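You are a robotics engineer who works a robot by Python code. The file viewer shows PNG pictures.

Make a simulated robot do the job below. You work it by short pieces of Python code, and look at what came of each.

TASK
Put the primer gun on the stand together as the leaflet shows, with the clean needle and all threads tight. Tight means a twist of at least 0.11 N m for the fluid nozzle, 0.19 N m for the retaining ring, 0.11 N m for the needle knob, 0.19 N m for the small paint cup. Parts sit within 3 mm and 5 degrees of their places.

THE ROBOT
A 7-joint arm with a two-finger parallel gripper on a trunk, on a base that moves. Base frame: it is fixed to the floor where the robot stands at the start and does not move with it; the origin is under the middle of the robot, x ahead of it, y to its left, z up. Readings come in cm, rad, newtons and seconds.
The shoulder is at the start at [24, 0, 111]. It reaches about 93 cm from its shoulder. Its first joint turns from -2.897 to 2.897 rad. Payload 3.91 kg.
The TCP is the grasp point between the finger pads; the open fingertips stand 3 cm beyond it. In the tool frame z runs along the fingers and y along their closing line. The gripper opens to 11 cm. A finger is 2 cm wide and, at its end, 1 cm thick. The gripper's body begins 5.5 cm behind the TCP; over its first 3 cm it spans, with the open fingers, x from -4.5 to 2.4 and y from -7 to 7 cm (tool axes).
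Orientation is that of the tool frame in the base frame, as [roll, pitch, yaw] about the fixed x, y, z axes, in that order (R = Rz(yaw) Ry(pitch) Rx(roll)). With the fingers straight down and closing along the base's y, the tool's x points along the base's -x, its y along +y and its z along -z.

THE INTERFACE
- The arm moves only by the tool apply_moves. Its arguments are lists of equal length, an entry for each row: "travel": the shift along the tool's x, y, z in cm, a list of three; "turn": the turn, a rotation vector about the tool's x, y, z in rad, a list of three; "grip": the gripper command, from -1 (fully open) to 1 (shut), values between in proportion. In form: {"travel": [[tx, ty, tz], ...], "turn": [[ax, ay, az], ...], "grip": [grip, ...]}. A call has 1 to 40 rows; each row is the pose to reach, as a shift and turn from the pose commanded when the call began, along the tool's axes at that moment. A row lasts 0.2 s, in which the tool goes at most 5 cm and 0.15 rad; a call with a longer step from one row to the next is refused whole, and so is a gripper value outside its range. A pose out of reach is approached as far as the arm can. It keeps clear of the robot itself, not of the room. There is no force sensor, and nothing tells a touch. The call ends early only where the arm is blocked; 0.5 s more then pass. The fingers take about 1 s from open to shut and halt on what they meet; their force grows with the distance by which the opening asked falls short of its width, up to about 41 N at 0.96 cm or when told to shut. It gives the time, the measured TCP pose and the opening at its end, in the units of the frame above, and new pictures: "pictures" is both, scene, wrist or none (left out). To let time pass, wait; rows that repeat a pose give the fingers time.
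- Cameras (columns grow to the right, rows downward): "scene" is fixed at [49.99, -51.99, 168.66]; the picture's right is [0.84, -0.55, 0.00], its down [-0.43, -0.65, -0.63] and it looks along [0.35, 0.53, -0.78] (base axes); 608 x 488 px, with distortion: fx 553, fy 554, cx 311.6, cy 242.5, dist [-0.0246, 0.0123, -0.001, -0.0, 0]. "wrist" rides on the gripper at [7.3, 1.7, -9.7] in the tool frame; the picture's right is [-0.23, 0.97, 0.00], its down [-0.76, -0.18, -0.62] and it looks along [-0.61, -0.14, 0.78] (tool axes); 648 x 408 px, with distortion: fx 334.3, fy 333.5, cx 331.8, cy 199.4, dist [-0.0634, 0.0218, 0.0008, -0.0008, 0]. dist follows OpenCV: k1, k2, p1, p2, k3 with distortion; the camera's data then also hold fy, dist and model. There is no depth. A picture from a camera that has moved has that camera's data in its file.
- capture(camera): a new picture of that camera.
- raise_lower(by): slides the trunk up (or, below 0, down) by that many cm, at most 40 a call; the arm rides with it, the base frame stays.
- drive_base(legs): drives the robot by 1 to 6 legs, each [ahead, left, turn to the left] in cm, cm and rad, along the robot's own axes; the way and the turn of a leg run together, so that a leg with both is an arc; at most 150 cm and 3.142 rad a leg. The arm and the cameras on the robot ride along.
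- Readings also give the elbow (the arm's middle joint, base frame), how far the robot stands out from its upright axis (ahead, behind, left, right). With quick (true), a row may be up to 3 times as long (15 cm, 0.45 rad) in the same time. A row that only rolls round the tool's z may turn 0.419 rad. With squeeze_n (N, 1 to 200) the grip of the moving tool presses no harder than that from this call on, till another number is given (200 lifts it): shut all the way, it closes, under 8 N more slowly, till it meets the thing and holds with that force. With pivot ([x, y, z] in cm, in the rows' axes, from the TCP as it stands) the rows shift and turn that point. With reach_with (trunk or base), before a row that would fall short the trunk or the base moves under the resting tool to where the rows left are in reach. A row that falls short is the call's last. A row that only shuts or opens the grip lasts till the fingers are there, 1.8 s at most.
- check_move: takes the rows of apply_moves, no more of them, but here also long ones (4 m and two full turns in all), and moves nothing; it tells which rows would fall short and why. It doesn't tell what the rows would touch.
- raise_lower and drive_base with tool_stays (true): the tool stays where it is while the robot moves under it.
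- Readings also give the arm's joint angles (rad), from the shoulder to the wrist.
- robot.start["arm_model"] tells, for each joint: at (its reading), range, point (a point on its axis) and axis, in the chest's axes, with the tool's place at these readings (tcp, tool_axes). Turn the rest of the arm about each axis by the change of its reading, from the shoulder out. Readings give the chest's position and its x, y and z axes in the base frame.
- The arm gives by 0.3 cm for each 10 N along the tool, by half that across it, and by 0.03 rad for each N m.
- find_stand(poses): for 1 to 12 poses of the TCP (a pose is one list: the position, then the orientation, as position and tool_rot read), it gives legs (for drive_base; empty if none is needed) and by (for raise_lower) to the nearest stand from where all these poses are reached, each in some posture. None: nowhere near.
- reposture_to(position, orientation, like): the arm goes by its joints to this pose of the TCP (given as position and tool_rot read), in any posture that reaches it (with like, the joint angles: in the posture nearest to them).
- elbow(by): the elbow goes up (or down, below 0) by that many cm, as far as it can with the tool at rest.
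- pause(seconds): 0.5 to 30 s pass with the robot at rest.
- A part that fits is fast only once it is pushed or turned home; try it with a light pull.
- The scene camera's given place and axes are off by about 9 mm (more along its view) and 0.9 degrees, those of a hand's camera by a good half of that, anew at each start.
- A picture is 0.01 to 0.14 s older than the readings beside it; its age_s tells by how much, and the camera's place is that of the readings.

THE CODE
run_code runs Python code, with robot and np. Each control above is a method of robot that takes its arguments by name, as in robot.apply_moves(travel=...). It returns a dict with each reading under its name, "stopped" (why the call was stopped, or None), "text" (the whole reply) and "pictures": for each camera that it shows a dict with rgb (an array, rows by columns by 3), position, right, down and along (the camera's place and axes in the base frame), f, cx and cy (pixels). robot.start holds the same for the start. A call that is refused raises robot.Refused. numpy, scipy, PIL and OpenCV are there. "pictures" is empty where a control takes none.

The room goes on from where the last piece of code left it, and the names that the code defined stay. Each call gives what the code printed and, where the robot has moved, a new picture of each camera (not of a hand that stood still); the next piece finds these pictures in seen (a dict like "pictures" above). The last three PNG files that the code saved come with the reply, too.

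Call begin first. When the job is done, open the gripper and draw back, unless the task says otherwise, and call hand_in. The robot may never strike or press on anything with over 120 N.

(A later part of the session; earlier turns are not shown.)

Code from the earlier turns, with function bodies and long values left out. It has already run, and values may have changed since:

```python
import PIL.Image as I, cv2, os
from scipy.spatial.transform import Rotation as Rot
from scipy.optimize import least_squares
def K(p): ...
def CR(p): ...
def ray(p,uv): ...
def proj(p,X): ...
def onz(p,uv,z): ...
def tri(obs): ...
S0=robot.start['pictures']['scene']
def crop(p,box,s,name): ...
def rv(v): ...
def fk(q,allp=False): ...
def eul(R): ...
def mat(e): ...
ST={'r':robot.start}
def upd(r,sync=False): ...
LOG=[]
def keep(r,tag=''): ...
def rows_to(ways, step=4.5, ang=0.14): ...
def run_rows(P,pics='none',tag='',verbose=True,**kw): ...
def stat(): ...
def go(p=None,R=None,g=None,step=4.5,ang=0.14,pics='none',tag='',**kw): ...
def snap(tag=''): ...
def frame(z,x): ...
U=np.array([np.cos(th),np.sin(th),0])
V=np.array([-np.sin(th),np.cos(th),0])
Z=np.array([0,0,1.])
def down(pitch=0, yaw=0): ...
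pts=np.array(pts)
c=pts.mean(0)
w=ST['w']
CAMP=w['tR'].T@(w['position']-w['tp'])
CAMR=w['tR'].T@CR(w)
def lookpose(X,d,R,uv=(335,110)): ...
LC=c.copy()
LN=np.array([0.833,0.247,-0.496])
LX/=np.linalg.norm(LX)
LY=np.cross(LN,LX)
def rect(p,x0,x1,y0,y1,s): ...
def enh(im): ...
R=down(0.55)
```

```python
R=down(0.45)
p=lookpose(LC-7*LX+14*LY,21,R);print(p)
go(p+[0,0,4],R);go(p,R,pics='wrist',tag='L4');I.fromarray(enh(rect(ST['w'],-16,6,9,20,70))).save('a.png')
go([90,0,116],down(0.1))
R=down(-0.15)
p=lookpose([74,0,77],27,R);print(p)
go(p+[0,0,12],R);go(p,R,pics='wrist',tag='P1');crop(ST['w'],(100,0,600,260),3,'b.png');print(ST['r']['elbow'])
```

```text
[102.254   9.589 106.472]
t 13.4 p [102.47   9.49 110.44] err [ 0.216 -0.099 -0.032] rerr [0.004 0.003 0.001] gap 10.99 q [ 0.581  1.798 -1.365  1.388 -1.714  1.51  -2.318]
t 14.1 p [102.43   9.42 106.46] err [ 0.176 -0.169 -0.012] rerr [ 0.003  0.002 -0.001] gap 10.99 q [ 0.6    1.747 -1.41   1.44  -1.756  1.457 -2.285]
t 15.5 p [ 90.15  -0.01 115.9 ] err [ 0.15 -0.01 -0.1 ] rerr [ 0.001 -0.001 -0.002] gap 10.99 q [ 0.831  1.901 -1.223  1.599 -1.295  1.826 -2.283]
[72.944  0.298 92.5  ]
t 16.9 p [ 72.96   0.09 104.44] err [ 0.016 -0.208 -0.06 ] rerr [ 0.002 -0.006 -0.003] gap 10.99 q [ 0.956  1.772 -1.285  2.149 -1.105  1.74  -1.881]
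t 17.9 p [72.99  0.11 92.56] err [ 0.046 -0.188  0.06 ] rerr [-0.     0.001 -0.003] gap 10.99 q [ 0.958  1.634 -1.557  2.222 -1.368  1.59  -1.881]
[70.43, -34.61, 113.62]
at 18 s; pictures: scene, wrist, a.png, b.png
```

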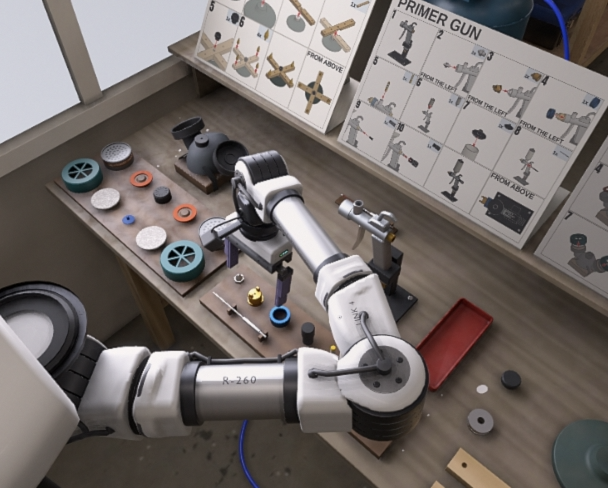

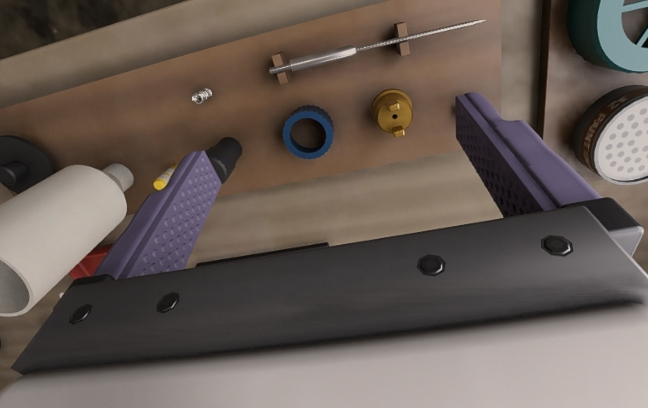

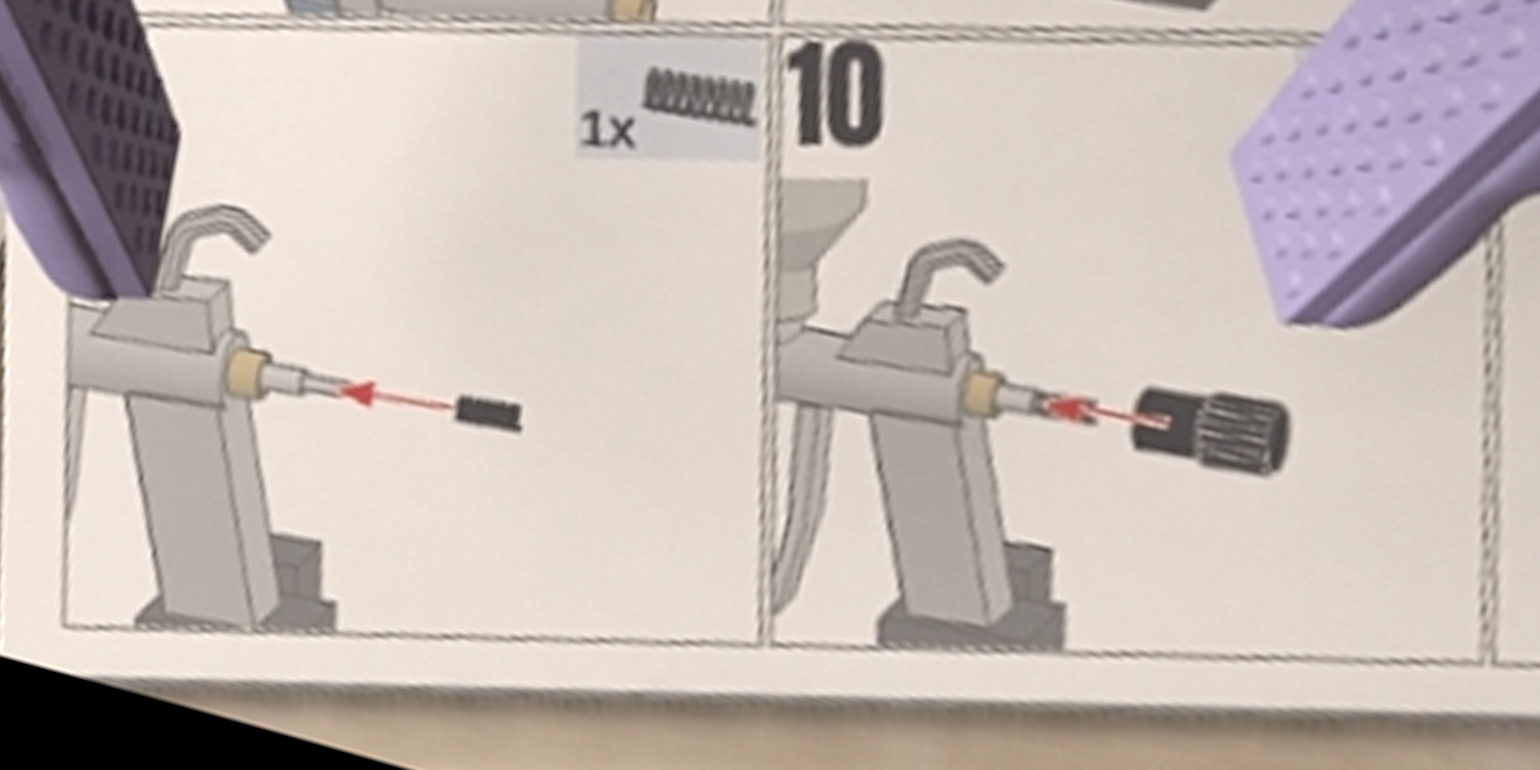

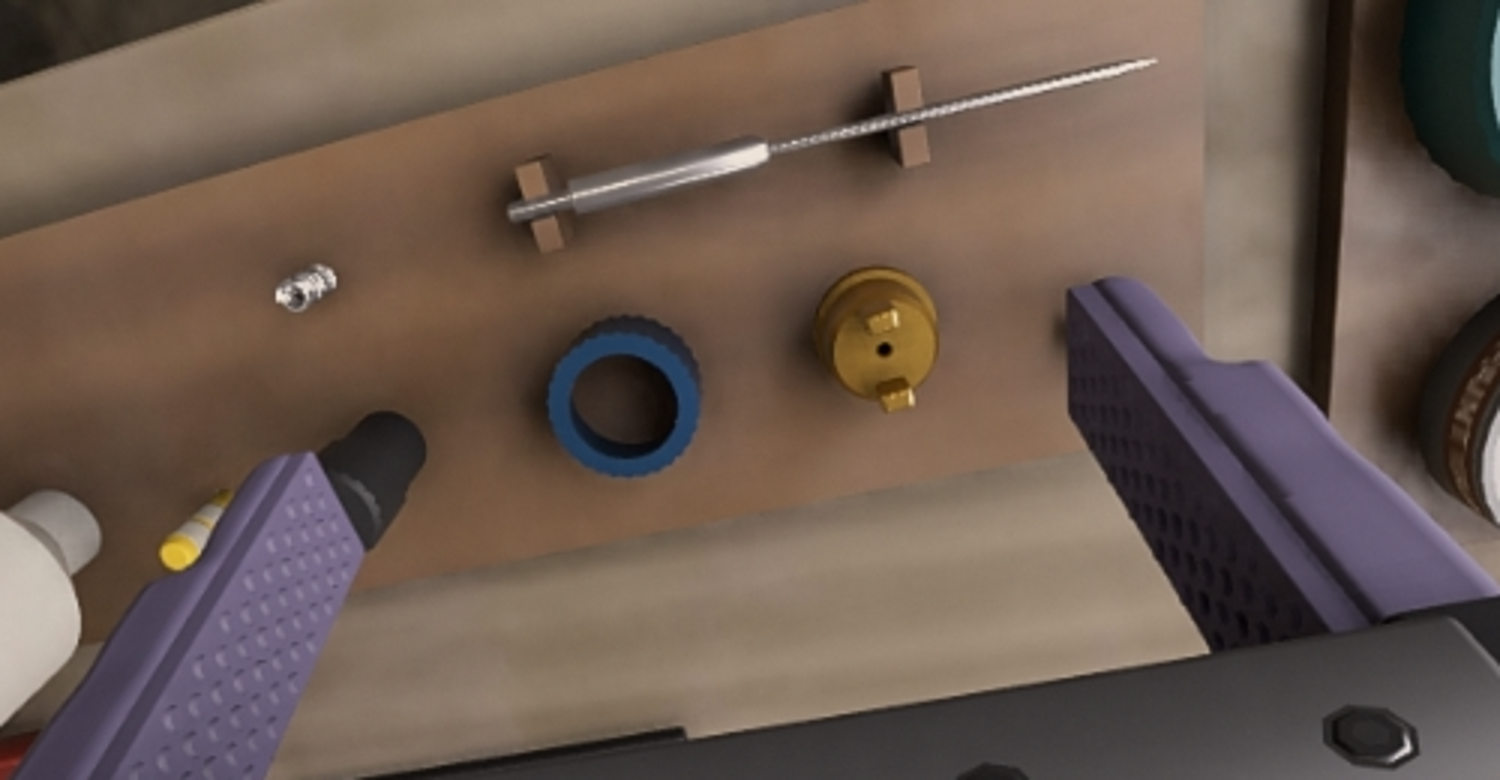

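```python
for w in LOG:
    print(w['tag'],w['tR'].T@(w['position']-w['tp']),Rot.from_matrix(CAMR.T@w['tR'].T@CR(w)).as_rotvec()*1000,w['age_s'])
for i in range(3):
    r=robot.pause(seconds=0.5);print(r['position'],r['tool_rot'],r['joint angles'],r['chest position'],r['robot x, y, heading'])
    w=robot.capture(camera='wrist')['pictures']['wrist'];print(w['position'],w['along'])
```

```text
s1 [ 7.287  1.825 -9.596] [0.056 1.736 1.772] 0.022
s2 [ 7.252  1.71  -9.585] [0. 0. 0.] 0.032
L1 [ 7.38   1.657 -9.811] [-4.952  0.293  0.468] 0.027
L2 [ 7.354  1.681 -9.748] [-2.576  0.807  0.8  ] 0.021
L3 [ 7.383  1.858 -9.636] [-1.737  3.31   0.684] 0.015
L4 [ 7.402  1.701 -9.632] [-0.985  1.785  2.73 ] 0.04
P1 [ 7.167  1.625 -9.58 ] [-0.075  0.244  0.924] 0.027
[73.03, 0.1, 92.6] [3.141, -0.149, -2.888] [0.958, 1.634, -1.557, 2.222, -1.368, 1.59, -1.881] [31.17, -16.65, 111.18] [17.74, -20.5, 0.251]
[ 67.15   0.23 103.14] [ 0.502 -0.016 -0.865]
[73.04, 0.1, 92.6] [3.141, -0.149, -2.888] [0.958, 1.634, -1.557, 2.222, -1.368, 1.59, -1.881] [31.17, -16.65, 111.18] [17.74, -20.5, 0.249]
[ 67.15   0.23 103.15] [ 0.502 -0.016 -0.865]
[73.03, 0.1, 92.6] [3.141, -0.149, -2.888] [0.958, 1.634, -1.557, 2.222, -1.368, 1.59, -1.881] [31.17, -16.65, 111.18] [17.74, -20.5, 0.249]
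[ 67.15   0.23 103.15] [ 0.502 -0.016 -0.865]
at 19 s; pictures: scene, wrist
```

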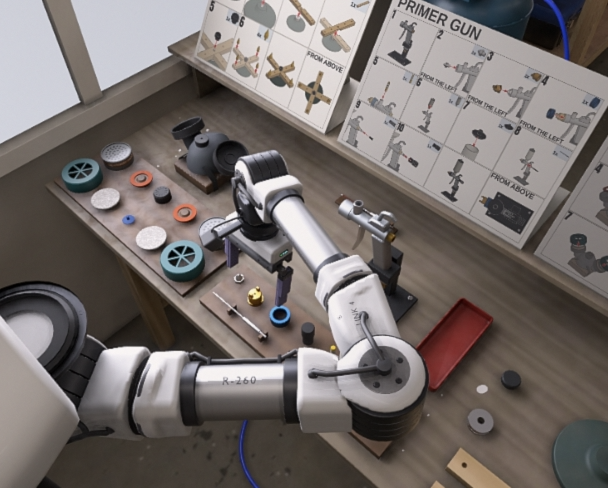

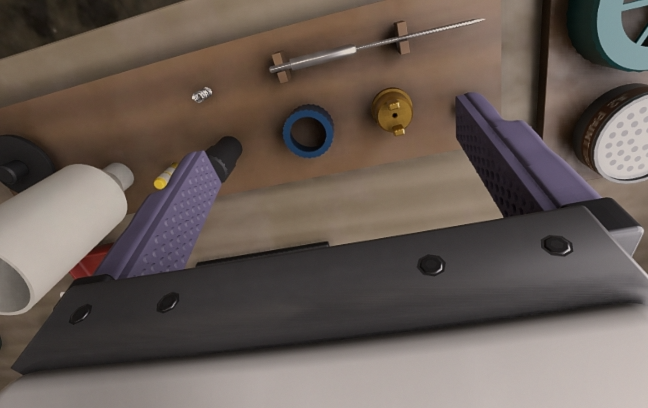

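```python
def view(p=None,R=None,tag='',g=None,**kw):
    r=go(p,R,g,verbose=False,**kw)
    r=robot.pause(seconds=0.5);upd(r);w=snap(tag);w['cp']=ST['cp'].copy();w['cR']=ST['cR'].copy();w['chest']=np.array(r['chest position']);stat();return w
def sheet(ws,name,cols=3,s=1.0,box=(0,0,648,300)):
    ims=[I.fromarray(w['rgb']).crop(box) for w in ws];W,H=int(ims[0].width*s),int(ims[0].height*s)
    o=I.new('RGB',(W*cols,H*((len(ims)+cols-1)//cols)))
    for i,m in enumerate(ims): o.paste(m.resize((W,H),I.BICUBIC),(W*(i%cols),H*(i//cols)))
    o.save(name)
CAL=[]
CAL.append(view(tag='c0'))
T=np.array([72,9,77.])
for k,(pit,roll,d) in enumerate([(0,-0.7,27),(0.1,0,24),(0,0.8,26),(0,1.6,25),(0,2.4,26),(0.0,3.14,27),(0,4.0,26),(0,4.7,25)]):
    R=down(pit)@rv([0,0,roll]);p=lookpose(T,d,R);print(p,p+R@CAMP)
    CAL.append(view(p,R,tag='c%d'%(k+1)))
sheet(CAL,'a.png',3,0.8)
```

```text
t 20.1 p [73.03  0.1  92.6 ] err [ 0.086 -0.198  0.1  ] rerr [-0.001 -0.001 -0.001] gap 10.99 q [ 0.958  1.634 -1.557  2.222 -1.368  1.59  -1.881]
[69.665  6.668 92.184] [ 64.071   1.747 101.769]
t 22.2 p [69.68  6.72 92.05] err [ 0.015  0.052 -0.134] rerr [0.003 0.004 0.004] gap 10.99 q [ 0.782  1.625 -1.548  2.306 -1.513  1.553 -2.314]
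[68.714  8.462 89.162] [60.373  8.071 97.975]
t 24.4 p [68.76  8.34 89.1 ] err [ 0.046 -0.122 -0.062] rerr [-0.     0.002  0.   ] gap 10.99 q [ 0.724  1.623 -1.611  2.354 -1.66   1.511 -1.506]
[69.798 10.89  91.267] [ 64.493  16.123 100.852]
t 26.5 p [69.95 10.72 91.29] err [ 0.152 -0.17   0.023] rerr [-0.003 -0.001 -0.001] gap 10.99 q [ 0.653  1.602 -1.557  2.222 -1.538  1.562 -0.775]
[71.826 11.499 90.349] [71.884 18.95  99.934]
t 28.5 p [71.97 11.35 90.39] err [ 0.144 -0.149  0.041] rerr [0.005 0.    0.002] gap 10.99 q [ 0.642  1.607 -1.59   2.155 -1.548  1.534 -0.03 ]
[73.954 11.146 91.267] [ 79.339  16.296 100.852]
t 30.5 p [74.15 10.9  91.44] err [ 0.196 -0.246  0.173] rerr [ 0.005 -0.001  0.001] gap 10.99 q [ 0.661  1.625 -1.567  2.108 -1.518  1.543  0.703]
[75.287  9.284 92.184] [ 82.737   9.456 101.769]
t 32.6 p [75.32  9.21 92.24] err [ 0.033 -0.074  0.056] rerr [ 0.004 -0.004 -0.001] gap 10.99 q [ 0.712  1.621 -1.571  2.105 -1.524  1.543  1.389]
[74.088  6.984 91.267] [ 79.079   1.451 100.852]
t 34.9 p [74.23  6.82 91.32] err [ 0.142 -0.164  0.053] rerr [-0.001 -0.001 -0.001] gap 10.99 q [ 0.782  1.623 -1.599  2.185 -1.543  1.517  2.26 ]
[72.277  6.511 90.349] [72.53  -0.936 99.934]
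t 36.7 p [72.26  6.36 90.46] err [-0.017 -0.151  0.111] rerr [ 0.002 -0.002  0.001] gap 10.99 q [ 0.792  1.628 -1.627  2.244 -1.562  1.491  3.009]
at 37 s; pictures: scene, wrist, a.png
```

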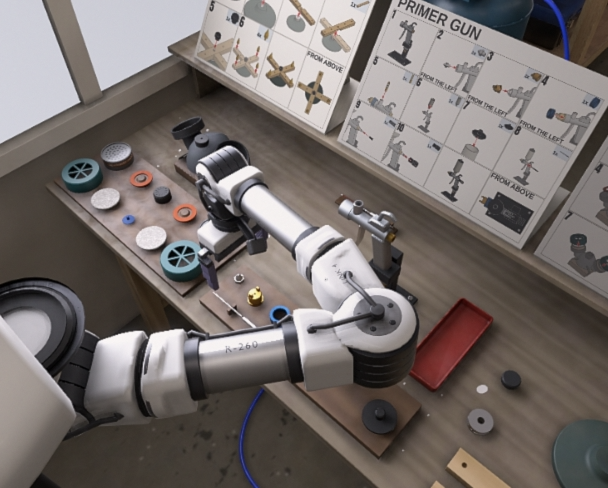

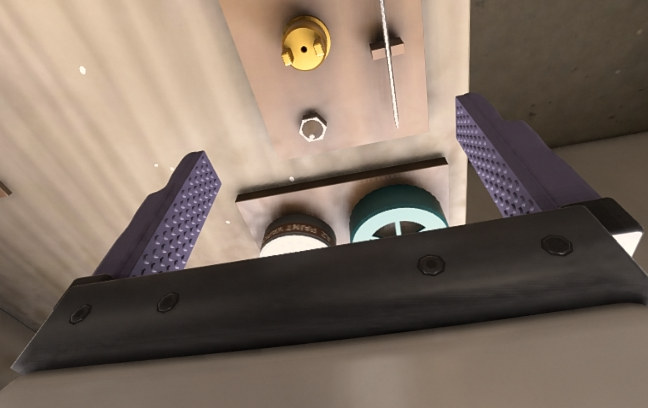

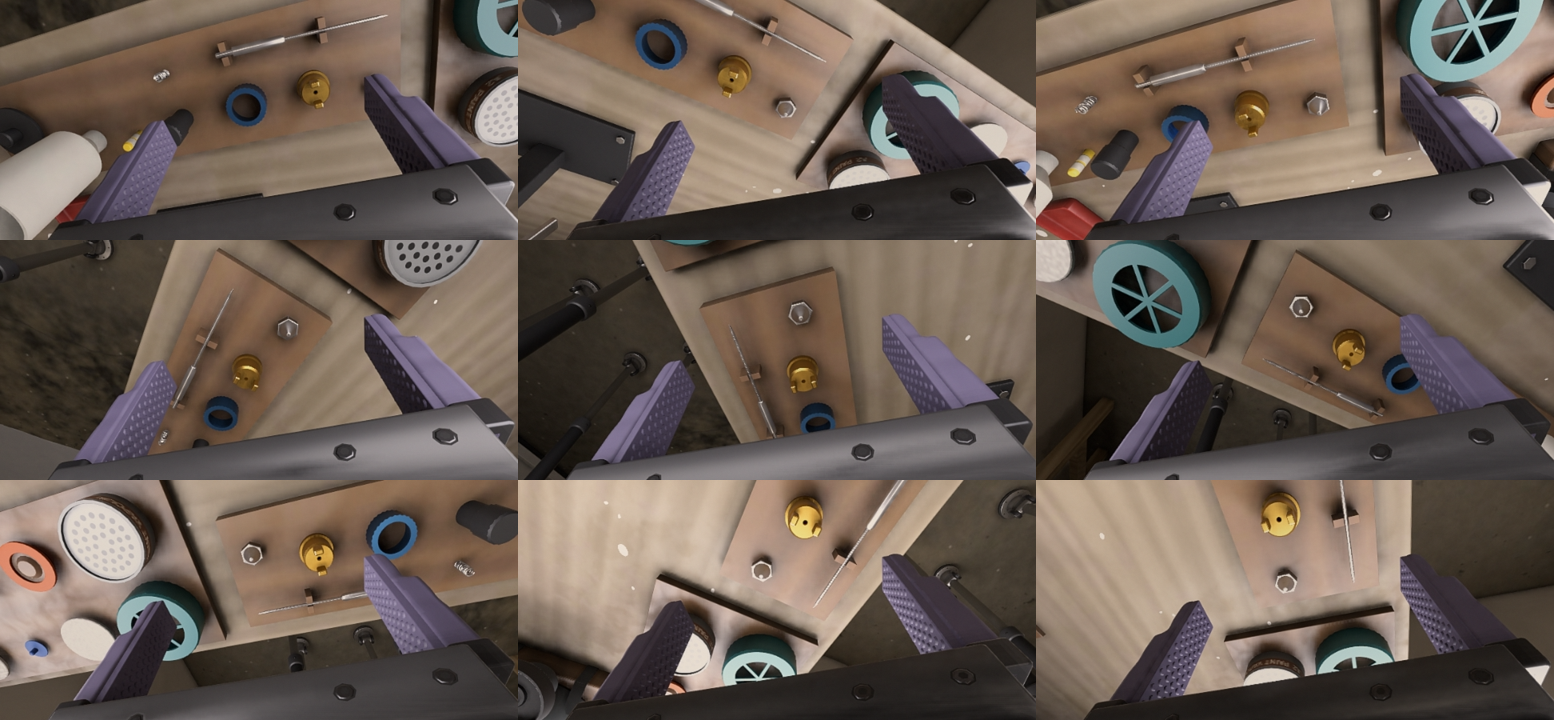

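```python
T=np.array([75,9,77.])
for k,(tx,ty,roll,d,uv) in enumerate([(0,-0.5,3.14,30,(330,110)),(0.4,0,3.14,30,(330,110)),(-0.45,0,3.14,30,(330,110)),(0,0,2.0,42,(330,110)),(0.35,0,1.0,34,(330,150)),(-0.4,0,0,30,(330,80)),(0.4,0,0,30,(330,80)),(0,-0.4,0,27,(330,110)),(0,0.3,0,32,(330,110)),(0,0,0,42,(330,110))]):
    R=rv(U*tx+V*ty)@down(0)@rv([0,0,roll]);p=lookpose(T,d,R,uv);print(p,p+R@CAMP)
    CAL.append(view(p,R,tag='d%d'%(k+1)))
sheet(CAL[9:],'a.png',3,0.8)
```

```text
[70.654  6.617 94.813] [ 72.794   5.416 106.703]
t 40.1 p [70.68  6.46 94.88] err [ 0.026 -0.157  0.067] rerr [-0.004 -0.001  0.002] gap 10.99 q [ 0.799  1.868 -1.614  2.559 -1.936  1.412  1.841]
[81.216  2.233 93.045] [ 89.566  -1.079 101.212]
t 42.0 p [81.3   2.05 93.02] err [ 0.084 -0.183 -0.025] rerr [ 0.001 -0.002  0.001] gap 10.99 q [ 1.082  1.588 -1.573  2.056 -1.321  1.234  0.932]
[77.508 16.572 93.681] [ 83.872  20.945 103.05 ]
t 44.3 p [77.49 16.52 93.71] err [-0.018 -0.052  0.029] rerr [-0.001 -0.002  0.001] gap 10.99 q [ 0.218  1.892 -1.847  1.721 -1.349  1.71   1.417]
[ 78.933  17.392 105.944] [ 81.887  24.233 115.529]
t 47.1 p [ 79.02  17.29 105.97] err [ 0.087 -0.102  0.026] rerr [-0.001 -0.001 -0.004] gap 10.99 q [ 0.48   1.862 -1.431  1.747 -1.258  1.651  0.155]
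[71.686  9.937 98.765] [ 68.455  12.524 110.178]
t 49.6 p [71.71  9.91 98.76] err [ 0.024 -0.027 -0.005] rerr [-0.002  0.     0.004] gap 10.99 q [ 0.871  1.529 -1.335  2.243 -1.389  1.435 -0.754]
[70.979 16.199 94.061] [ 62.629  19.522 102.223]
t 52.3 p [71.13 16.   94.19] err [ 0.151 -0.199  0.129] rerr [-0.002  0.005  0.002] gap 10.99 q [ 0.265  1.82  -1.695  1.906 -1.353  1.773 -1.532]
[74.648  2.008 94.608] [ 68.167  -1.896 104.103]
t 54.4 p [74.69  2.   94.57] err [ 0.042 -0.008 -0.038] rerr [-0.002  0.002  0.001] gap 10.99 q [ 1.147  1.487 -1.456  2.265 -1.382  1.353 -2.035]
[66.22   7.693 89.753] [55.711  6.742 95.757]
t 56.3 p [67.62  6.85 90.48] err [ 1.4   -0.843  0.727] rerr [-0.054  0.06   0.013] gap 10.99 q [ 0.792  1.679 -1.648  2.56  -1.923  1.456 -1.332]
[75.589 10.621 97.393] [ 71.196  11.251 108.693]
t 58.2 p [77.33  9.63 97.64] err [ 1.741 -0.991  0.247] rerr [-0.048  0.06  -0.023] gap 10.99 q [ 0.635  1.655 -1.492  1.787 -1.117  1.723 -1.962]
[ 65.732   9.084 105.944] [ 58.283   8.923 115.529]
t 59.7 p [ 68.27   7.73 106.67] err [ 2.538 -1.354  0.726] rerr [-0.056  0.056 -0.012] gap 10.99 q [ 0.78   1.831 -1.218  2.19  -1.091  1.644 -1.665]
at 60 s; pictures: scene, wrist, a.png
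```

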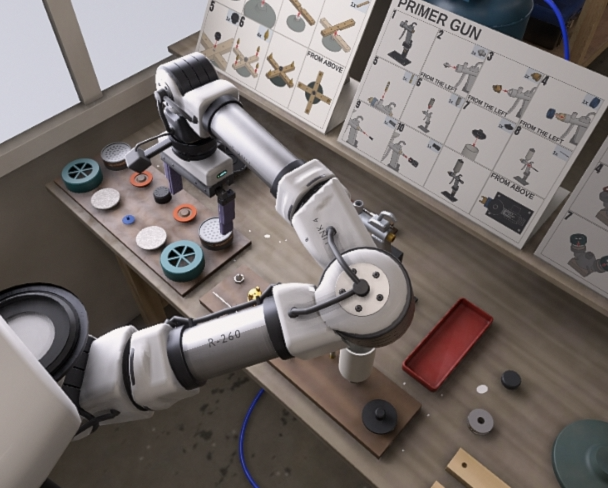

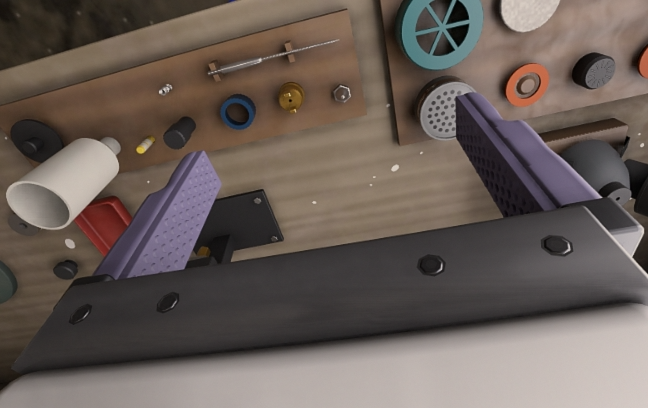

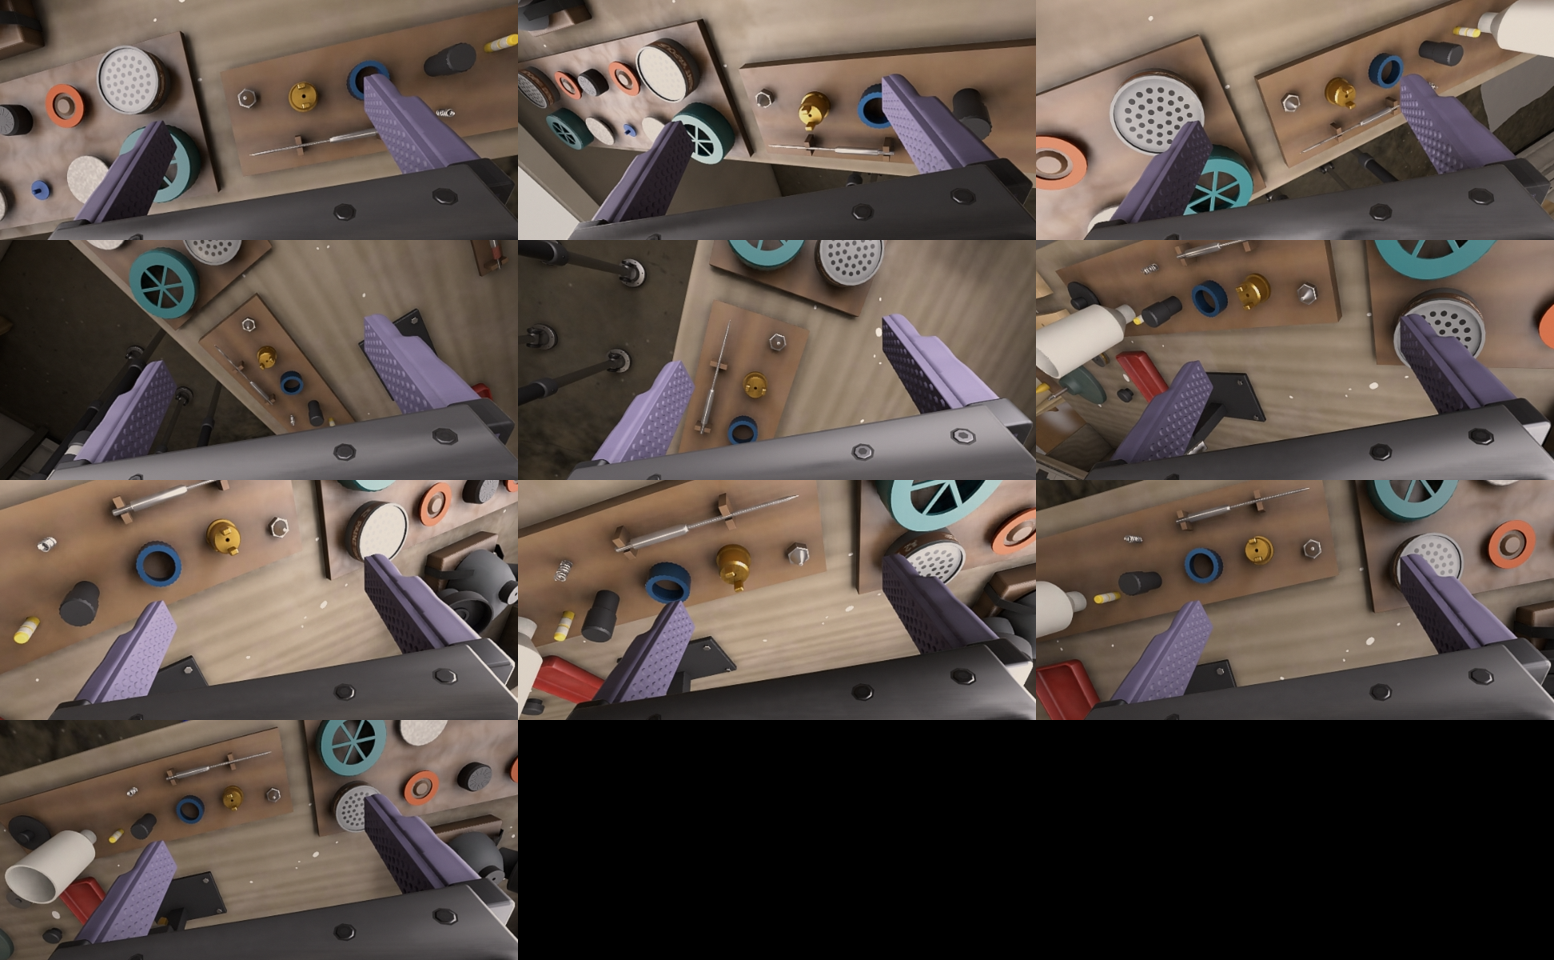

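```python
upd(ST['r'],True)
STD=set(robot.start.keys())
def run_rows(P,pics='none',tag='',verbose=True,**kw):
    for s in range(0,len(P),40):
        ch=P[s:s+40];p0,R0=ST['cp'],ST['cR']
        T=[(R0.T@(p-p0)).tolist() for p,R,g in ch];Uu=[Rot.from_matrix(R0.T@R).as_rotvec().tolist() for p,R,g in ch];G=[float(g) for p,R,g in ch]
        last=s+40>=len(P)
        r=robot.apply_moves(travel=T,turn=Uu,grip=G,pictures=pics if last else 'none',**kw);upd(r)
        ST['cp'],ST['cR'],ST['g']=ch[-1][0].copy(),ch[-1][1].copy(),ch[-1][2]
        keep(r,tag)
        ex=[k for k in r.keys() if k not in STD]
        if r['stopped'] or ex:
            print('NOTE',r['stopped'],{k:r[k] for k in ex});stat();upd(r,True)
            raise RuntimeError('move ended short')
    if verbose: stat()
    return r
from scipy.ndimage import gaussian_filter as gf
def blob(w,uv,sgn,sig,rad=7):
    g=w['rgb'].astype(float).mean(2);x,y=int(round(uv[0])),int(round(uv[1]))
    if x<8 or y<8 or x>639 or y>300: return None
    d=sgn*(gf(g,sig)-gf(g,sig*2.2))
    x0,y0=max(1,x-rad),max(1,y-rad);sub=d[y0:y+rad+1,x0:min(647,x+rad+1)]
    j,i=np.unravel_index(sub.argmax(),sub.shape);j+=y0;i+=x0
    if abs(i-x)>=rad or abs(j-y)>=rad: return None
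    dx=(d[j,i-1]-d[j,i+1])/(2*(d[j,i-1]-2*d[j,i]+d[j,i+1]));dy=(d[j-1,i]-d[j+1,i])/(2*(d[j-1,i]-2*d[j,i]+d[j+1,i]))
    return np.array([i+dx,j+dy]),d[j,i]
w=CAL[-1]
hole,e=tri([(CAL[0],(395,116)),(CAL[8],(304,49)),(CAL[-1],(290,98))]);print(hole,e)
FP=[(hole,-1,1.5)]+[(onz(w,uv,75.0),1,s) for uv,s in [((388,105),1.2),((395,168),2.5),((314,202),1.3),((148,181),1.1)]]
print(FP)
tiles=[];OBS=[]
for i,w in enumerate(CAL):
    col=[]
    for j,(X,sg,s) in enumerate(FP):
        uv=proj(w,X)[0];b=blob(w,uv,sg,s,9);t=np.zeros((75,75,3),np.uint8)
        if b is not None:
            t=cv2.getRectSubPix(w['rgb'],(25,25),tuple(b[0].astype(float)));t=cv2.resize(t,(75,75),interpolation=cv2.INTER_CUBIC);OBS.append((i,j,b[0],b[1]))
            cv2.putText(t,'%d,%d %d'%(i,j,b[1]),(1,10),0,0.35,(0,255,0))
        col.append(t)
    tiles.append(np.vstack(col))
I.fromarray(np.hstack(tiles)).save('a.png')
```

```text
[73.965  4.329 78.592] [array([ 1.1, -0.7]), array([ 1.8, -2.5]), array([0.6, 1.5])]
[(array([73.965,  4.329, 78.592]), -1, 1.5), (array([75.552, 16.57 , 75.   ]), 1, 1.2), (array([84.855, 18.796, 75.   ]), 1, 2.5), (array([90.965,  7.12 , 75.   ]), 1, 1.3), (array([ 87.381, -17.019,  75.   ]), 1, 1.1)]
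at 60 s; pictures: a.png
```

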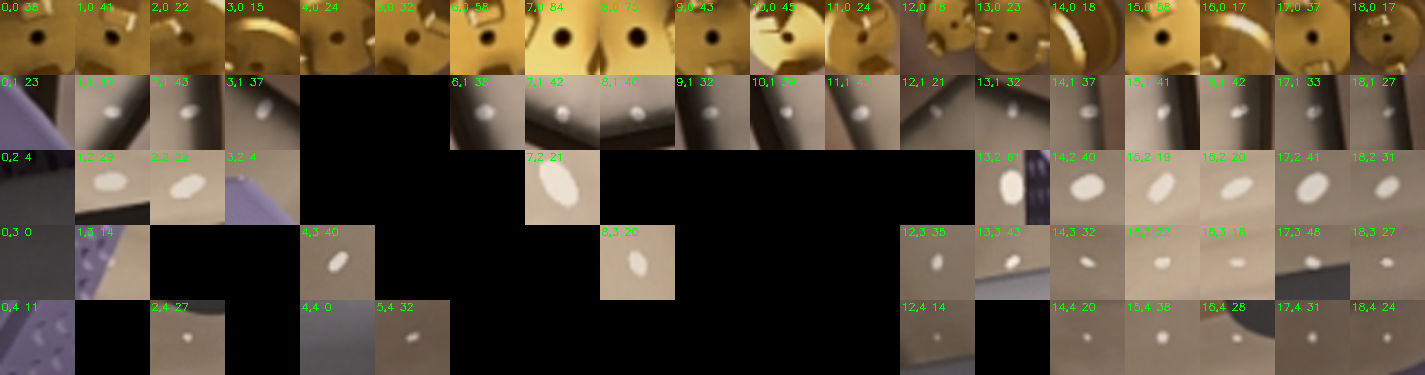

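```python
bad={(3,0),(12,0),(14,0),(16,0),(0,1),(0,2),(3,2),(0,3),(1,3),(0,4),(4,4),(10,0),(11,0),(13,2)}
def cent(w,uv,r):
    g=w['rgb'].astype(float).mean(2);x,y=int(round(uv[0])),int(round(uv[1]))
    sub=g[y-r:y+r+1,x-r:x+r+1];pk=g[y-1:y+2,x-1:x+2].max()
    from scipy.ndimage import label,binary_dilation
    bg=np.median(sub);m=sub>(pk+bg)/2;l,_=label(m);mm=l==l[r,r]
    ring=binary_dilation(mm,iterations=3)&~binary_dilation(mm,iterations=1);bg=np.percentile(sub[ring],65)
    wt=np.clip((sub-bg)/(pk-bg)-0.15,0,0.7)*binary_dilation(mm,iterations=1)
    ys,xs=np.mgrid[y-r:y+r+1,x-r:x+r+1];return np.array([(xs*wt).sum(),(ys*wt).sum()])/wt.sum()
O2=[]
for i,j,uv,s in OBS:
    if (i,j) in bad: continue
    if j>0: uv=cent(CAL[i],uv,12 if j==2 else 6)
    O2.append((i,j,uv))
NOMP=np.mean([w['tR'].T@(w['position']-w['tp']) for w in CAL],0);NOMR=Rot.from_matrix([w['tR'].T@CR(w) for w in CAL]).mean().as_matrix();print(NOMP,NOMR)
print(np.std([w['tR'].T@(w['position']-w['tp']) for w in CAL],0))
def toolpose(w,src):
    if src=='cam':
        Rc=Rot.from_matrix(CR(w)).as_matrix();R=Rc@NOMR.T;return w['position']-R@NOMP,R
    if src=='read': return w['tp'],w['tR']
    if src=='cmd': return w['cp'],w['cR']
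    if src=='avg':
        a=toolpose(w,'cam');b=toolpose(w,'read');return (a[0]+b[0])/2,Rot.from_matrix([a[1],b[1]]).mean().as_matrix()
def mkcam(w,p,R,cp_,cR_):
    d=dict(w);Rc=R@cR_;d['position']=p+R@cp_;d['right'],d['down'],d['along']=Rc.T;return d
def ba(src,obs,views):
    n=max(j for i,j,u in obs)+1
    def f(x):
        cams={i:mkcam(views[i],*toolpose(views[i],src),NOMP+x[:3],NOMR@rv(x[3:6])) for i in set(o[0] for o in obs)}
        return np.concatenate([proj(cams[i],x[6+3*j:9+3*j])[0]-uv for i,j,uv in obs])
    x0=np.concatenate([np.zeros(6)]+[p[0] for p in FP[:n]])
    s=least_squares(f,x0,loss='soft_l1',f_scale=0.7);return s
for src in ('cam','read','avg','cmd'):
    ob=O2 if src!='cmd' else [o for o in O2 if o[0]<16]
    s=ba(src,ob,CAL);print(src,np.sqrt(np.mean(s.fun**2)),s.x[:3],s.x[3:6]*1000,'\n',s.x[6:].reshape(-1,3))
```

```text
[ 7.249  1.718 -9.715] [[-0.227 -0.762 -0.606]
 [ 0.974 -0.177 -0.142]
 [ 0.    -0.623  0.782]]
[0.105 0.095 0.094]
cam 0.8055353220149396 [-0.216  0.13  -0.682] [ 2.791 -4.109  2.508] 
 [[ 73.987   4.317  79.876]
 [ 75.613  16.333  76.084]
 [ 84.779  18.564  76.039]
 [ 90.717   7.048  76.169]
 [ 87.219 -16.929  76.073]]
read 0.6397978351506557 [-0.147  0.161 -0.667] [ 0.111 -2.602 -2.904] 
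 [[ 73.905   4.341  79.871]
 [ 75.502  16.356  76.131]
 [ 84.655  18.632  76.088]
 [ 90.741   7.11   76.108]
 [ 87.33  -16.894  76.125]]
avg 0.49347142562719193 [-0.197  0.164 -0.642] [ 1.392 -4.168  0.123] 
 [[ 73.944   4.326  79.874]
 [ 75.555  16.325  76.107]
 [ 84.713  18.574  76.055]
 [ 90.709   7.07   76.144]
 [ 87.243 -16.914  76.091]]
cmd 0.4971501226063589 [-0.324  0.103 -0.578] [ 6.794 -2.52  -0.014] 
 [[ 73.866   4.485  79.766]
 [ 75.493  16.498  75.905]
 [ 84.588  18.754  75.942]
 [ 90.703   7.227  75.88 ]
 [ 87.242 -16.769  75.879]]
at 60 s; pictures: none, as the robot has not moved
```

```python
RC=rv(Z*0.2515)
for w in CAL:
    p,R=fk(w['q']);pw=np.array([31.1,-16.65,111.0])+RC@p;Rw=RC@R;a,Ra=toolpose(w,'avg')
    print(w['tag'],w['chest'],'avg-fk',a-pw,Rot.from_matrix(Ra@Rw.T).as_rotvec()*1000,'cmd-fk',w['cp']-pw,Rot.from_matrix(w['cR']@Rw.T).as_rotvec()*1000)
```

```text
c0 [ 31.17 -16.65 111.18] avg-fk [ 0.141 -0.101  0.251] [ 0.904 -1.283 -0.16 ] cmd-fk [0.018 0.147 0.224] [ 0.711 -1.312 -0.93 ]
c1 [ 31.17 -16.65 111.18] avg-fk [0.038 0.069 0.124] [-1.336 -1.441  0.963] cmd-fk [0.002 0.062 0.163] [ 2.161 -1.863  5.109]
c2 [ 31.22 -16.69 110.22] avg-fk [ 0.032 -0.163 -0.834] [-0.155 -0.339  1.853] cmd-fk [-0.053  0.056 -0.849] [ 0.078 -2.165  2.329]
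c3 [ 31.2  -16.82 110.9 ] avg-fk [ 0.131 -0.062 -0.178] [ 0.261 -0.812 -0.218] cmd-fk [-0.004  0.099 -0.231] [-0.863  0.225 -0.944]
c4 [ 31.2  -16.82 110.9 ] avg-fk [ 0.134 -0.018 -0.108] [-1.293 -0.148 -0.448] cmd-fk [-0.064  0.106 -0.156] [-0.133 -3.201  0.959]
c5 [ 31.16 -16.75 110.65] avg-fk [ 0.154 -0.026 -0.376] [-0.181 -0.56  -0.613] cmd-fk [-0.043  0.18  -0.483] [-2.694 -4.594 -0.254]
c6 [ 31.21 -16.58 111.64] avg-fk [ 0.028 -0.067  0.686] [1.192 1.466 1.638] cmd-fk [-0.083  0.076  0.657] [-1.726 -3.756 -0.198]
c7 [ 31.16 -16.72 111.86] avg-fk [ 0.114 -0.032  0.845] [-0.141 -0.167  1.498] cmd-fk [-0.03   0.166  0.81 ] [-0.504 -1.334  1.654]
c8 [ 31.16 -16.72 111.86] avg-fk [0.021 0.013 0.944] [2.209 0.381 1.267] cmd-fk [0.01  0.108 0.821] [-0.279  0.984  2.064]
d1 [ 31.13 -16.67 111.67] avg-fk [ 0.126 -0.062  0.633] [ 0.112 -1.249 -2.03 ] cmd-fk [-0.004  0.047  0.609] [ 2.371 -1.645  0.89 ]
d2 [ 31.13 -16.67 111.67] avg-fk [ 0.106 -0.043  0.61 ] [-0.313  0.932  1.905] cmd-fk [0.06  0.185 0.626] [ 0.441 -1.988  2.215]
d3 [ 31.13 -16.67 111.67] avg-fk [0.108 0.017 0.628] [ 1.176  1.088 -0.151] cmd-fk [0.022 0.093 0.615] [2.394 0.34  1.718]
d4 [ 31.13 -16.67 111.67] avg-fk [-0.017 -0.014  0.697] [-1.637 -0.393  0.751] cmd-fk [-0.119  0.19   0.641] [-0.92  -0.575 -2.212]
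d5 [ 31.19 -16.73 110.99] avg-fk [ 0.046  0.063 -0.169] [-0.343 -1.508  2.861] cmd-fk [-0.035  0.094 -0.217] [-1.585 -2.469  7.055]
d6 [ 31.19 -16.74 110.97] avg-fk [ 0.05  -0.096 -0.081] [0.722 0.493 2.263] cmd-fk [-0.021  0.091 -0.179] [-0.541 -4.086  5.98 ]
d7 [ 31.19 -16.73 110.97] avg-fk [ 0.099  0.055 -0.042] [ 0.475 -0.887  1.366] cmd-fk [ 0.003  0.098 -0.023] [-0.828 -2.803  0.816]
d8 [ 31.19 -16.73 110.97] avg-fk [ 0.134 -0.076 -0.07 ] [ 0.172 -0.124  1.374] cmd-fk [-1.266  0.754 -0.785] [-38.966 -71.309  -7.559]
d9 [ 31.19 -16.74 110.97] avg-fk [ 0.079 -0.105 -0.037] [-0.142 -1.601  1.199] cmd-fk [-1.722  0.89  -0.215] [-37.263 -72.376  -6.548]
d10 [ 31.2  -16.73 110.97] avg-fk [ 0.079  0.008 -0.156] [0.945 0.515 1.945] cmd-fk [-2.488  1.376 -0.892] [-39.186 -68.161 -10.611]
at 60 s; pictures: none, as the robot has not moved
```

```python
CH={'xy':np.array([31.185,-16.685]),'R':rv(Z*0.2523)@rv([0,-0.0004,0])}
def fkw(q,cz):
    p,R=fk(q);return np.array([*CH['xy'],cz])+CH['R']@p,CH['R']@R
_tp=toolpose
def toolpose2(w,src,wt=0.7):
    if src in('fk','fus'):
        a,Ra=_tp(w,'avg');p,R=fkw(w['q'],w['chest'][2]-0.02)
        if src=='fk': return p,R
        ww=np.array([wt,wt,0.4])
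        return p*ww+a*(1-ww),R@rv((1-wt)*Rot.from_matrix(R.T@Ra).as_rotvec())
    return _tp(w,src)
toolpose=toolpose2
for src in ('fk','fus'):
    s=ba(src,O2,CAL);print(src,np.sqrt(np.mean(s.fun**2)),s.x[:3],s.x[3:6]*1000,'\n',s.x[6:].reshape(-1,3))
    J=s.jac;print(np.sqrt(np.diag(np.linalg.inv(J.T@J)))[:9]*0.4)
for (i,j,uv),e in zip(O2,s.fun.reshape(-1,2)): print(i,j,e,end=' | ')
```

```text
fk 0.35901100497236693 [-0.311  0.141 -0.546] [ 4.166 -4.458  1.681] 
 [[ 73.923   4.371  79.846]
 [ 75.577  16.36   76.056]
 [ 84.667  18.571  76.06 ]
 [ 90.736   7.051  75.986]
 [ 87.167 -16.832  76.016]]
[0.035 0.027 0.056 0.001 0.001 0.001 0.013 0.012 0.043]
fus 0.24837121378311905 [-0.267  0.15  -0.547] [ 2.787 -4.283  1.14 ] 
 [[ 73.929   4.361  79.836]
 [ 75.567  16.348  76.055]
 [ 84.674  18.57   76.043]
 [ 90.721   7.059  76.027]
 [ 87.189 -16.842  76.023]]
[0.033 0.026 0.053 0.001 0.001 0.001 0.011 0.012 0.039]
0 0 [0.211 0.234] | 1 0 [-0.663 -0.075] | 1 1 [-0.497 -0.122] | 1 2 [-0.196  0.229] | 2 0 [-0.333 -0.373] | 2 1 [ 0.011 -0.391] | 2 2 [-0.038 -0.192] | 2 4 [-0.451  0.132] | 3 1 [0.389 0.189] | 4 0 [ 0.325 -0.08 ] | 4 3 [-0.098  0.25 ] | 5 0 [-0.01   0.037] | 5 4 [-0.142  0.036] | 6 0 [-0.095  0.071] | 6 1 [-0.705  0.126] | 7 0 [0.276 0.337] | 7 1 [0.323 0.388] | 7 2 [0.108 0.205] | 8 0 [ 0.046 -0.15 ] | 8 1 [-0.236  0.045] | 8 3 [-0.231  0.102] | 9 0 [ 0.167 -0.506] | 9 1 [-0.171 -0.567] | 10 1 [ 0.209 -0.418] | 11 1 [0.456 0.497] | 12 1 [0.338 0.023] | 12 3 [0.108 0.123] | 12 4 [0.049 0.001] | 13 0 [-0.207 -0.219] | 13 1 [-0.425 -0.453] | 13 3 [-0.351 -0.189] | 14 1 [-0.301 -0.005] | 14 2 [ 0.006 -0.088] | 14 3 [ 0.308 -0.07 ] | 14 4 [0.15  0.231] | 15 0 [ 0.191 -0.18 ] | 15 1 [-0.036  0.126] | 15 2 [0.081 0.134] | 15 3 [-0.094  0.083] | 15 4 [0.036 0.042] |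 16 1 [-0.089 -0.396] | 16 2 [-0.055 -0.19 ] | 16 3 [ 0.097 -0.133] | 16 4 [-0.179 -0.061] | 17 0 [0.278 0.159] | 17 1 [-0.015  0.309] | 17 2 [-0.143  0.205] | 17 3 [0.186 0.108] | 17 4 [0.404 0.144] | 18 0 [0.361 0.124] | 18 1 [ 0.267 -0.117] | 18 2 [0.112 0.131] | 18 3 [ 0.136 -0.005] | 18 4 [ 0.071 -0.075] |
at 60 s; pictures: none, as the robot has not moved
```

```python
CP=NOMP+s.x[:3];CRR=NOMR@rv(s.x[3:6]);CAMP=CP;CAMR=CRR;print(CP,CRR)
def cal(w):
    p,R=toolpose(w,'fus');d=mkcam(w,p,R,CP,CRR);d['P']=p;d['R']=R;d['raw']=w;return d
CC=[cal(w) for w in CAL]
TCAM={k:CAL[0][k] for k in('f','fy','cx','cy','dist')};TCAM['position']=CP;TCAM['right'],TCAM['down'],TCAM['along']=CRR.T
def pose():
    p,R=fkw(ST['q'],ST['r']['chest position'][2]-0.02);ww=np.array([.8,.8,.6])
    return p*ww+ST['p']*(1-ww),R@rv(0.2*Rot.from_matrix(R.T@ST['R']).as_rotvec())
def look(p=None,R=None,tag='',g=None,**kw):
    if p is not None or R is not None or g is not None: go(p,R,g,verbose=False,**kw)
    r=robot.pause(seconds=0.5);upd(r);w=snap(tag);w['cp']=ST['cp'].copy();w['cR']=ST['cR'].copy();w['chest']=np.array(r['chest position'])
    c=cal(w);print(tag,'t',r['time_s'],'P',c['P'],'P-cmd',c['P']-ST['cp'],'rot',1000*Rot.from_matrix(ST['cR'].T@c['R']).as_rotvec(),'gap',r['finger_gap'],'q',ST['q'],'cz',r['chest position'][2]);VW[tag]=c;return c
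VW={}
def ik(p,R,q3,q0,cz=111.):
    def f(x):
        q=np.insert(x,2,q3);a,b=fkw(q,cz);return np.concatenate([a-p,20*Rot.from_matrix(R.T@b).as_rotvec()])
    s_=least_squares(f,np.delete(q0,2));q=np.insert(s_.x,2,q3);el=np.array([*CH['xy'],cz])+CH['R']@fk(q,True)[2][3]
    return q,s_.cost,el
Rf=frame(-V,Z);pf=np.array([91.2,5.5,95.])
for q3 in (0.8,1.2,1.57,2.0,2.4):
    print('front',*ik(pf,Rf,q3,np.array([-1,1.5,q3,1.2,0.,1.4,0])))
for q3 in (0.8,1.2,1.57,2.0,2.4):
    print('pick',*ik(np.array([73.5,10.4,80]),down(0),q3,np.array([-1.5,1.5,q3,2.,1.5,1.4,0])))
for i,uv in [(4,(85,62)),(4,(145,153)),(13,(143,42)),(13,(26,122)),(13,(130,150))]: print(onz(CC[i],uv,2))
```

```text
[  6.982   1.868 -10.262] [[-0.231 -0.763 -0.603]
 [ 0.973 -0.179 -0.145]
 [ 0.003 -0.621  0.784]]
front [-0.923  0.807  0.8    1.271  0.966  1.694  1.288] 2.9013116610932076e-22 [53.894 10.403 87.896]
front [-1.076  0.995  1.2    1.271  0.668  1.531  1.441] 9.30767673203682e-28 [51.488 15.012 92.485]
front [-1.128  1.244  1.57   1.27   0.298  1.413  1.666] 8.012332883378176e-23 [50.801 18.622 99.462]
front [-1.059  1.557  2.     1.27  -0.197  1.397  1.99 ] 1.0620257308095893e-27 [ 53.203  19.759 109.054]
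front [-0.894  1.783  2.4    1.27  -0.612  1.507  2.249] 1.1387263657409648e-27 [ 57.75   17.399 116.065]
pick [-1.089  0.37   0.8    2.092  2.779  2.322  3.212] 8.674120783525253e-24 [46.82   0.139 78.328]
pick [-1.378  0.576  1.2    2.092  2.462  2.201  2.938] 3.3509737686202005e-24 [42.935  6.655 81.514]
pick [-1.499  1.048  1.57   2.092  2.034  1.823  2.608] 6.195433793622049e-20 [38.746 17.137 93.044]
pick [-1.342  1.778  2.     2.092  1.598  1.098  2.43 ] 2.3854948681044403e-28 [ 43.229  21.409 116.971]
pick [-1.042  2.163  2.4    2.092  1.26   0.63   2.517] 1.0893260425042113e-27 [ 51.709  15.278 128.964]
[-0.756 -7.664  2.   ]
[  6.524 -38.634   2.   ]
[26.366 -0.529  2.   ]
[  6.037 -39.476   2.   ]
[ 35.514 -31.912   2.   ]
at 60 s; pictures: none, as the robot has not moved
```

```python
def tview(X,d,R,tag,uv=(335,110),via=None):
    p=lookpose(X,d,R,uv);return look(p,R,tag)
G=np.array([93.5,-3,96.])
go([80,0,112],down(0.1))
a=tview(G,25,down(-0.1),'g1')
b=tview(G,23,down(0.75),'g2')
R=rv(Z*0.6)@down(0.7);print(lookpose(G-4*V,23,R))
c=tview(G-4*V,23,R,'g3')
sheet([a,b,c],'a.png',1,2,(0,0,648,260))
```

```text
NOTE None {"joints allow a turn about the tool's z of": [5.061, -1.047]}
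t 61.4 p [ 79.86  -0.07 112.  ] err [-0.14 -0.07  0.  ] rerr [0.005 0.003 0.005] gap 10.99 q [ 0.953  1.843 -1.147  1.993 -1.229  1.791 -2.004]
Traceback (most recent call last):
  File "code19", line 5, in <module>
    go([80,0,112],down(0.1))
    ~~^^^^^^^^^^^^^^^^^^^^^^
  File "code5", line 36, in go
    return run_rows(rows_to([(p,R,g)],step,ang),pics,tag,**kw)
  File "code14", line 15, in run_rows
    raise RuntimeError('move ended short')
RuntimeError: move ended short
at 61 s; pictures: scene, wrist
```

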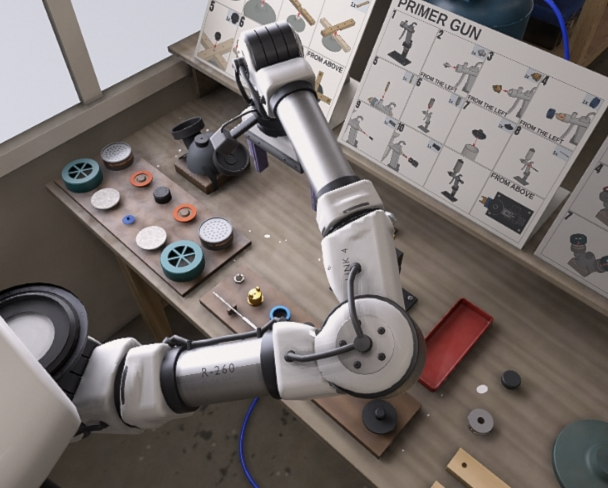

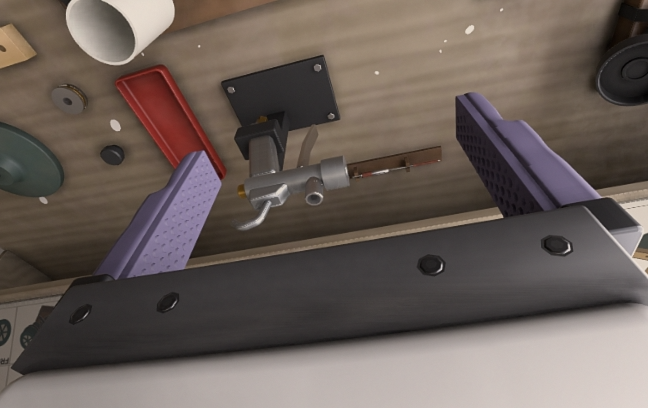

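```python
STD.add("joints allow a turn about the tool's z of")
def sync():
    ST['cp'],ST['cR']=pose()
sync()
a=tview(G,25,down(-0.1),'g1');sync()
b=tview(G,23,down(0.75),'g2');sync()
R=rv(Z*0.6)@down(0.7);print(lookpose(G-4*V,23,R))
c=tview(G-4*V,23,R,'g3');sync()
sheet([a,b,c],'a.png',1,2,(0,0,648,260))
```

```text
g1 t 63.0 P [ 92.049  -3.11  108.87 ] P-cmd [-0.012 -0.008 -0.025] rot [-3.617  0.401 -1.379] gap 10.99 q [ 0.822  1.827 -1.367  1.503 -1.25   1.857 -2.391] cz 111.03
g2 t 65.2 P [ 85.024  -5.016 102.639] P-cmd [0.072 0.1   0.01 ] rot [-0.825 -1.792 -6.747] gap 10.99 q [ 1.299  1.696 -1.393  2.426 -2.054  1.297 -1.916] cz 111.01
[ 88.866 -13.188 103.061]
NOTE None {'out of reach, approached as far as the arm can': 'row 5 (row 5: joint 7 at its end (1 is at the shoulder); short by 0.9 cm and 0.052 rad)'}
t 66.7 p [ 88.48 -12.31 102.8 ] err [-0.386  0.878 -0.261] rerr [ 0.04  -0.005  0.05 ] gap 10.99 q [ 1.529  1.583 -1.358  2.173 -1.529  1.04  -3.004]
Traceback (most recent call last):
  File "code19", line 3, in tview
    p=lookpose(X,d,R,uv);return look(p,R,tag)
                                ~~~~^^^^^^^^^
  File "code18", line 11, in look
    if p is not None or R is not None or g is not None: go(p,R,g,verbose=False,**kw)
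                                                        ~~^^^^^^^^^^^^^^^^^^^^^^^^^^
  File "code5", line 36, in go
    return run_rows(rows_to([(p,R,g)],step,ang),pics,tag,**kw)
  File "code14", line 15, in run_rows
    raise RuntimeError('move ended short')
RuntimeError: move ended short
at 67 s; pictures: scene, wrist
```

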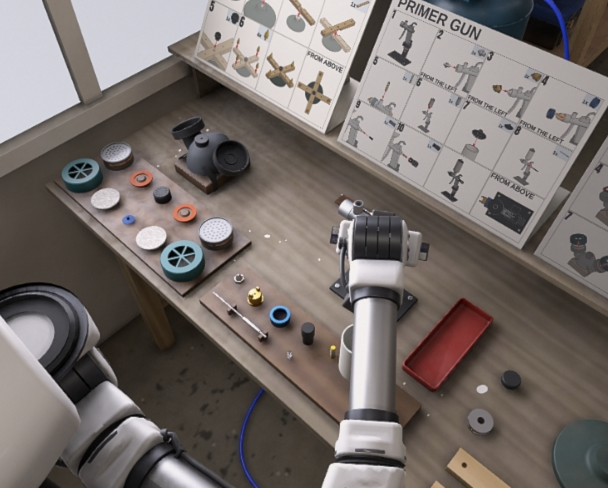

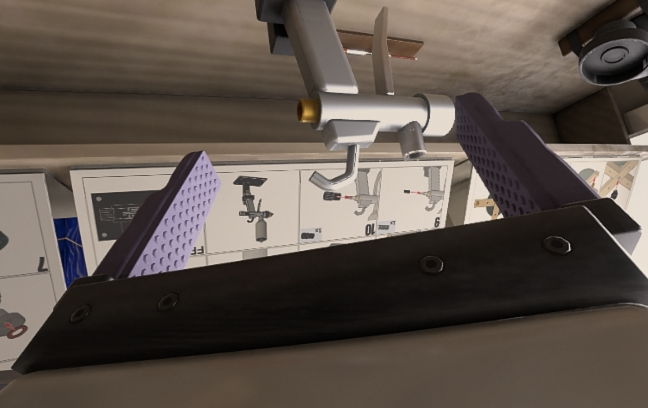

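```python
sync();c=look(tag='g3')
from PIL import ImageDraw
def zoom(w,box,s,name=None,pts=None,lines=None,grid=True,gamma=1.0):
    x0,y0,x1,y1=box;im=w['rgb'] if isinstance(w,dict) else w
    if gamma!=1: im=(255*(im/255.)**gamma).astype(np.uint8)
    o=I.fromarray(im).crop(box).resize((int((x1-x0)*s),int((y1-y0)*s)),I.BICUBIC);d=ImageDraw.Draw(o)
    f=lambda u:((u[0]-x0+.5)*s,(u[1]-y0+.5)*s)
    if grid:
        st=10 if s>=5 else 20
        for x in range((x0//st+1)*st,x1,st): d.line([f((x,y0-1)),(f((x,y0))[0],8)],fill=(0,255,0));d.text((f((x,y0))[0]+2,8),str(x),fill=(0,255,0))
        for y in range((y0//st+1)*st,y1,st): d.line([f((x0-1,y)),(8,f((x0,y))[1])],fill=(0,255,0));d.text((10,f((x0,y))[1]-5),str(y),fill=(0,255,0))
    for L in (lines or []):
        for u in proj(w,L):
            a_,b_=f(u);d.rectangle([a_-.5,b_-.5,a_+.5,b_+.5],fill=(255,0,0))
    if pts is not None:
        for u in proj(w,pts):
            a_,b_=f(u);d.line([a_-5,b_,a_+5,b_],fill=(0,255,255));d.line([a_,b_-5,a_,b_+5],fill=(0,255,255))
    if name: o.save(name)
    return o
def stack(ims,name,cols=1):
    W=max(i.width for i in ims);H=max(i.height for i in ims);o=I.new('RGB',(W*cols,H*((len(ims)+cols-1)//cols)))
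    for k,m in enumerate(ims): o.paste(m,(W*(k%cols),H*(k//cols)))
    o.save(name)
zoom(VW['g1'],(220,20,460,200),6,'a.png');zoom(VW['g2'],(210,0,470,220),5,'b.png');zoom(VW['g3'],(260,20,480,200),6,'c.png')
```

```text
g3 t 67.2 P [ 88.443 -12.4   102.916] P-cmd [-0.043  0.015 -0.027] rot [1.212 0.189 1.095] gap 10.99 q [ 1.529  1.583 -1.358  2.175 -1.531  1.04  -3.   ] cz 111.01
at 67 s; pictures: scene, wrist, a.png, b.png, c.png
```

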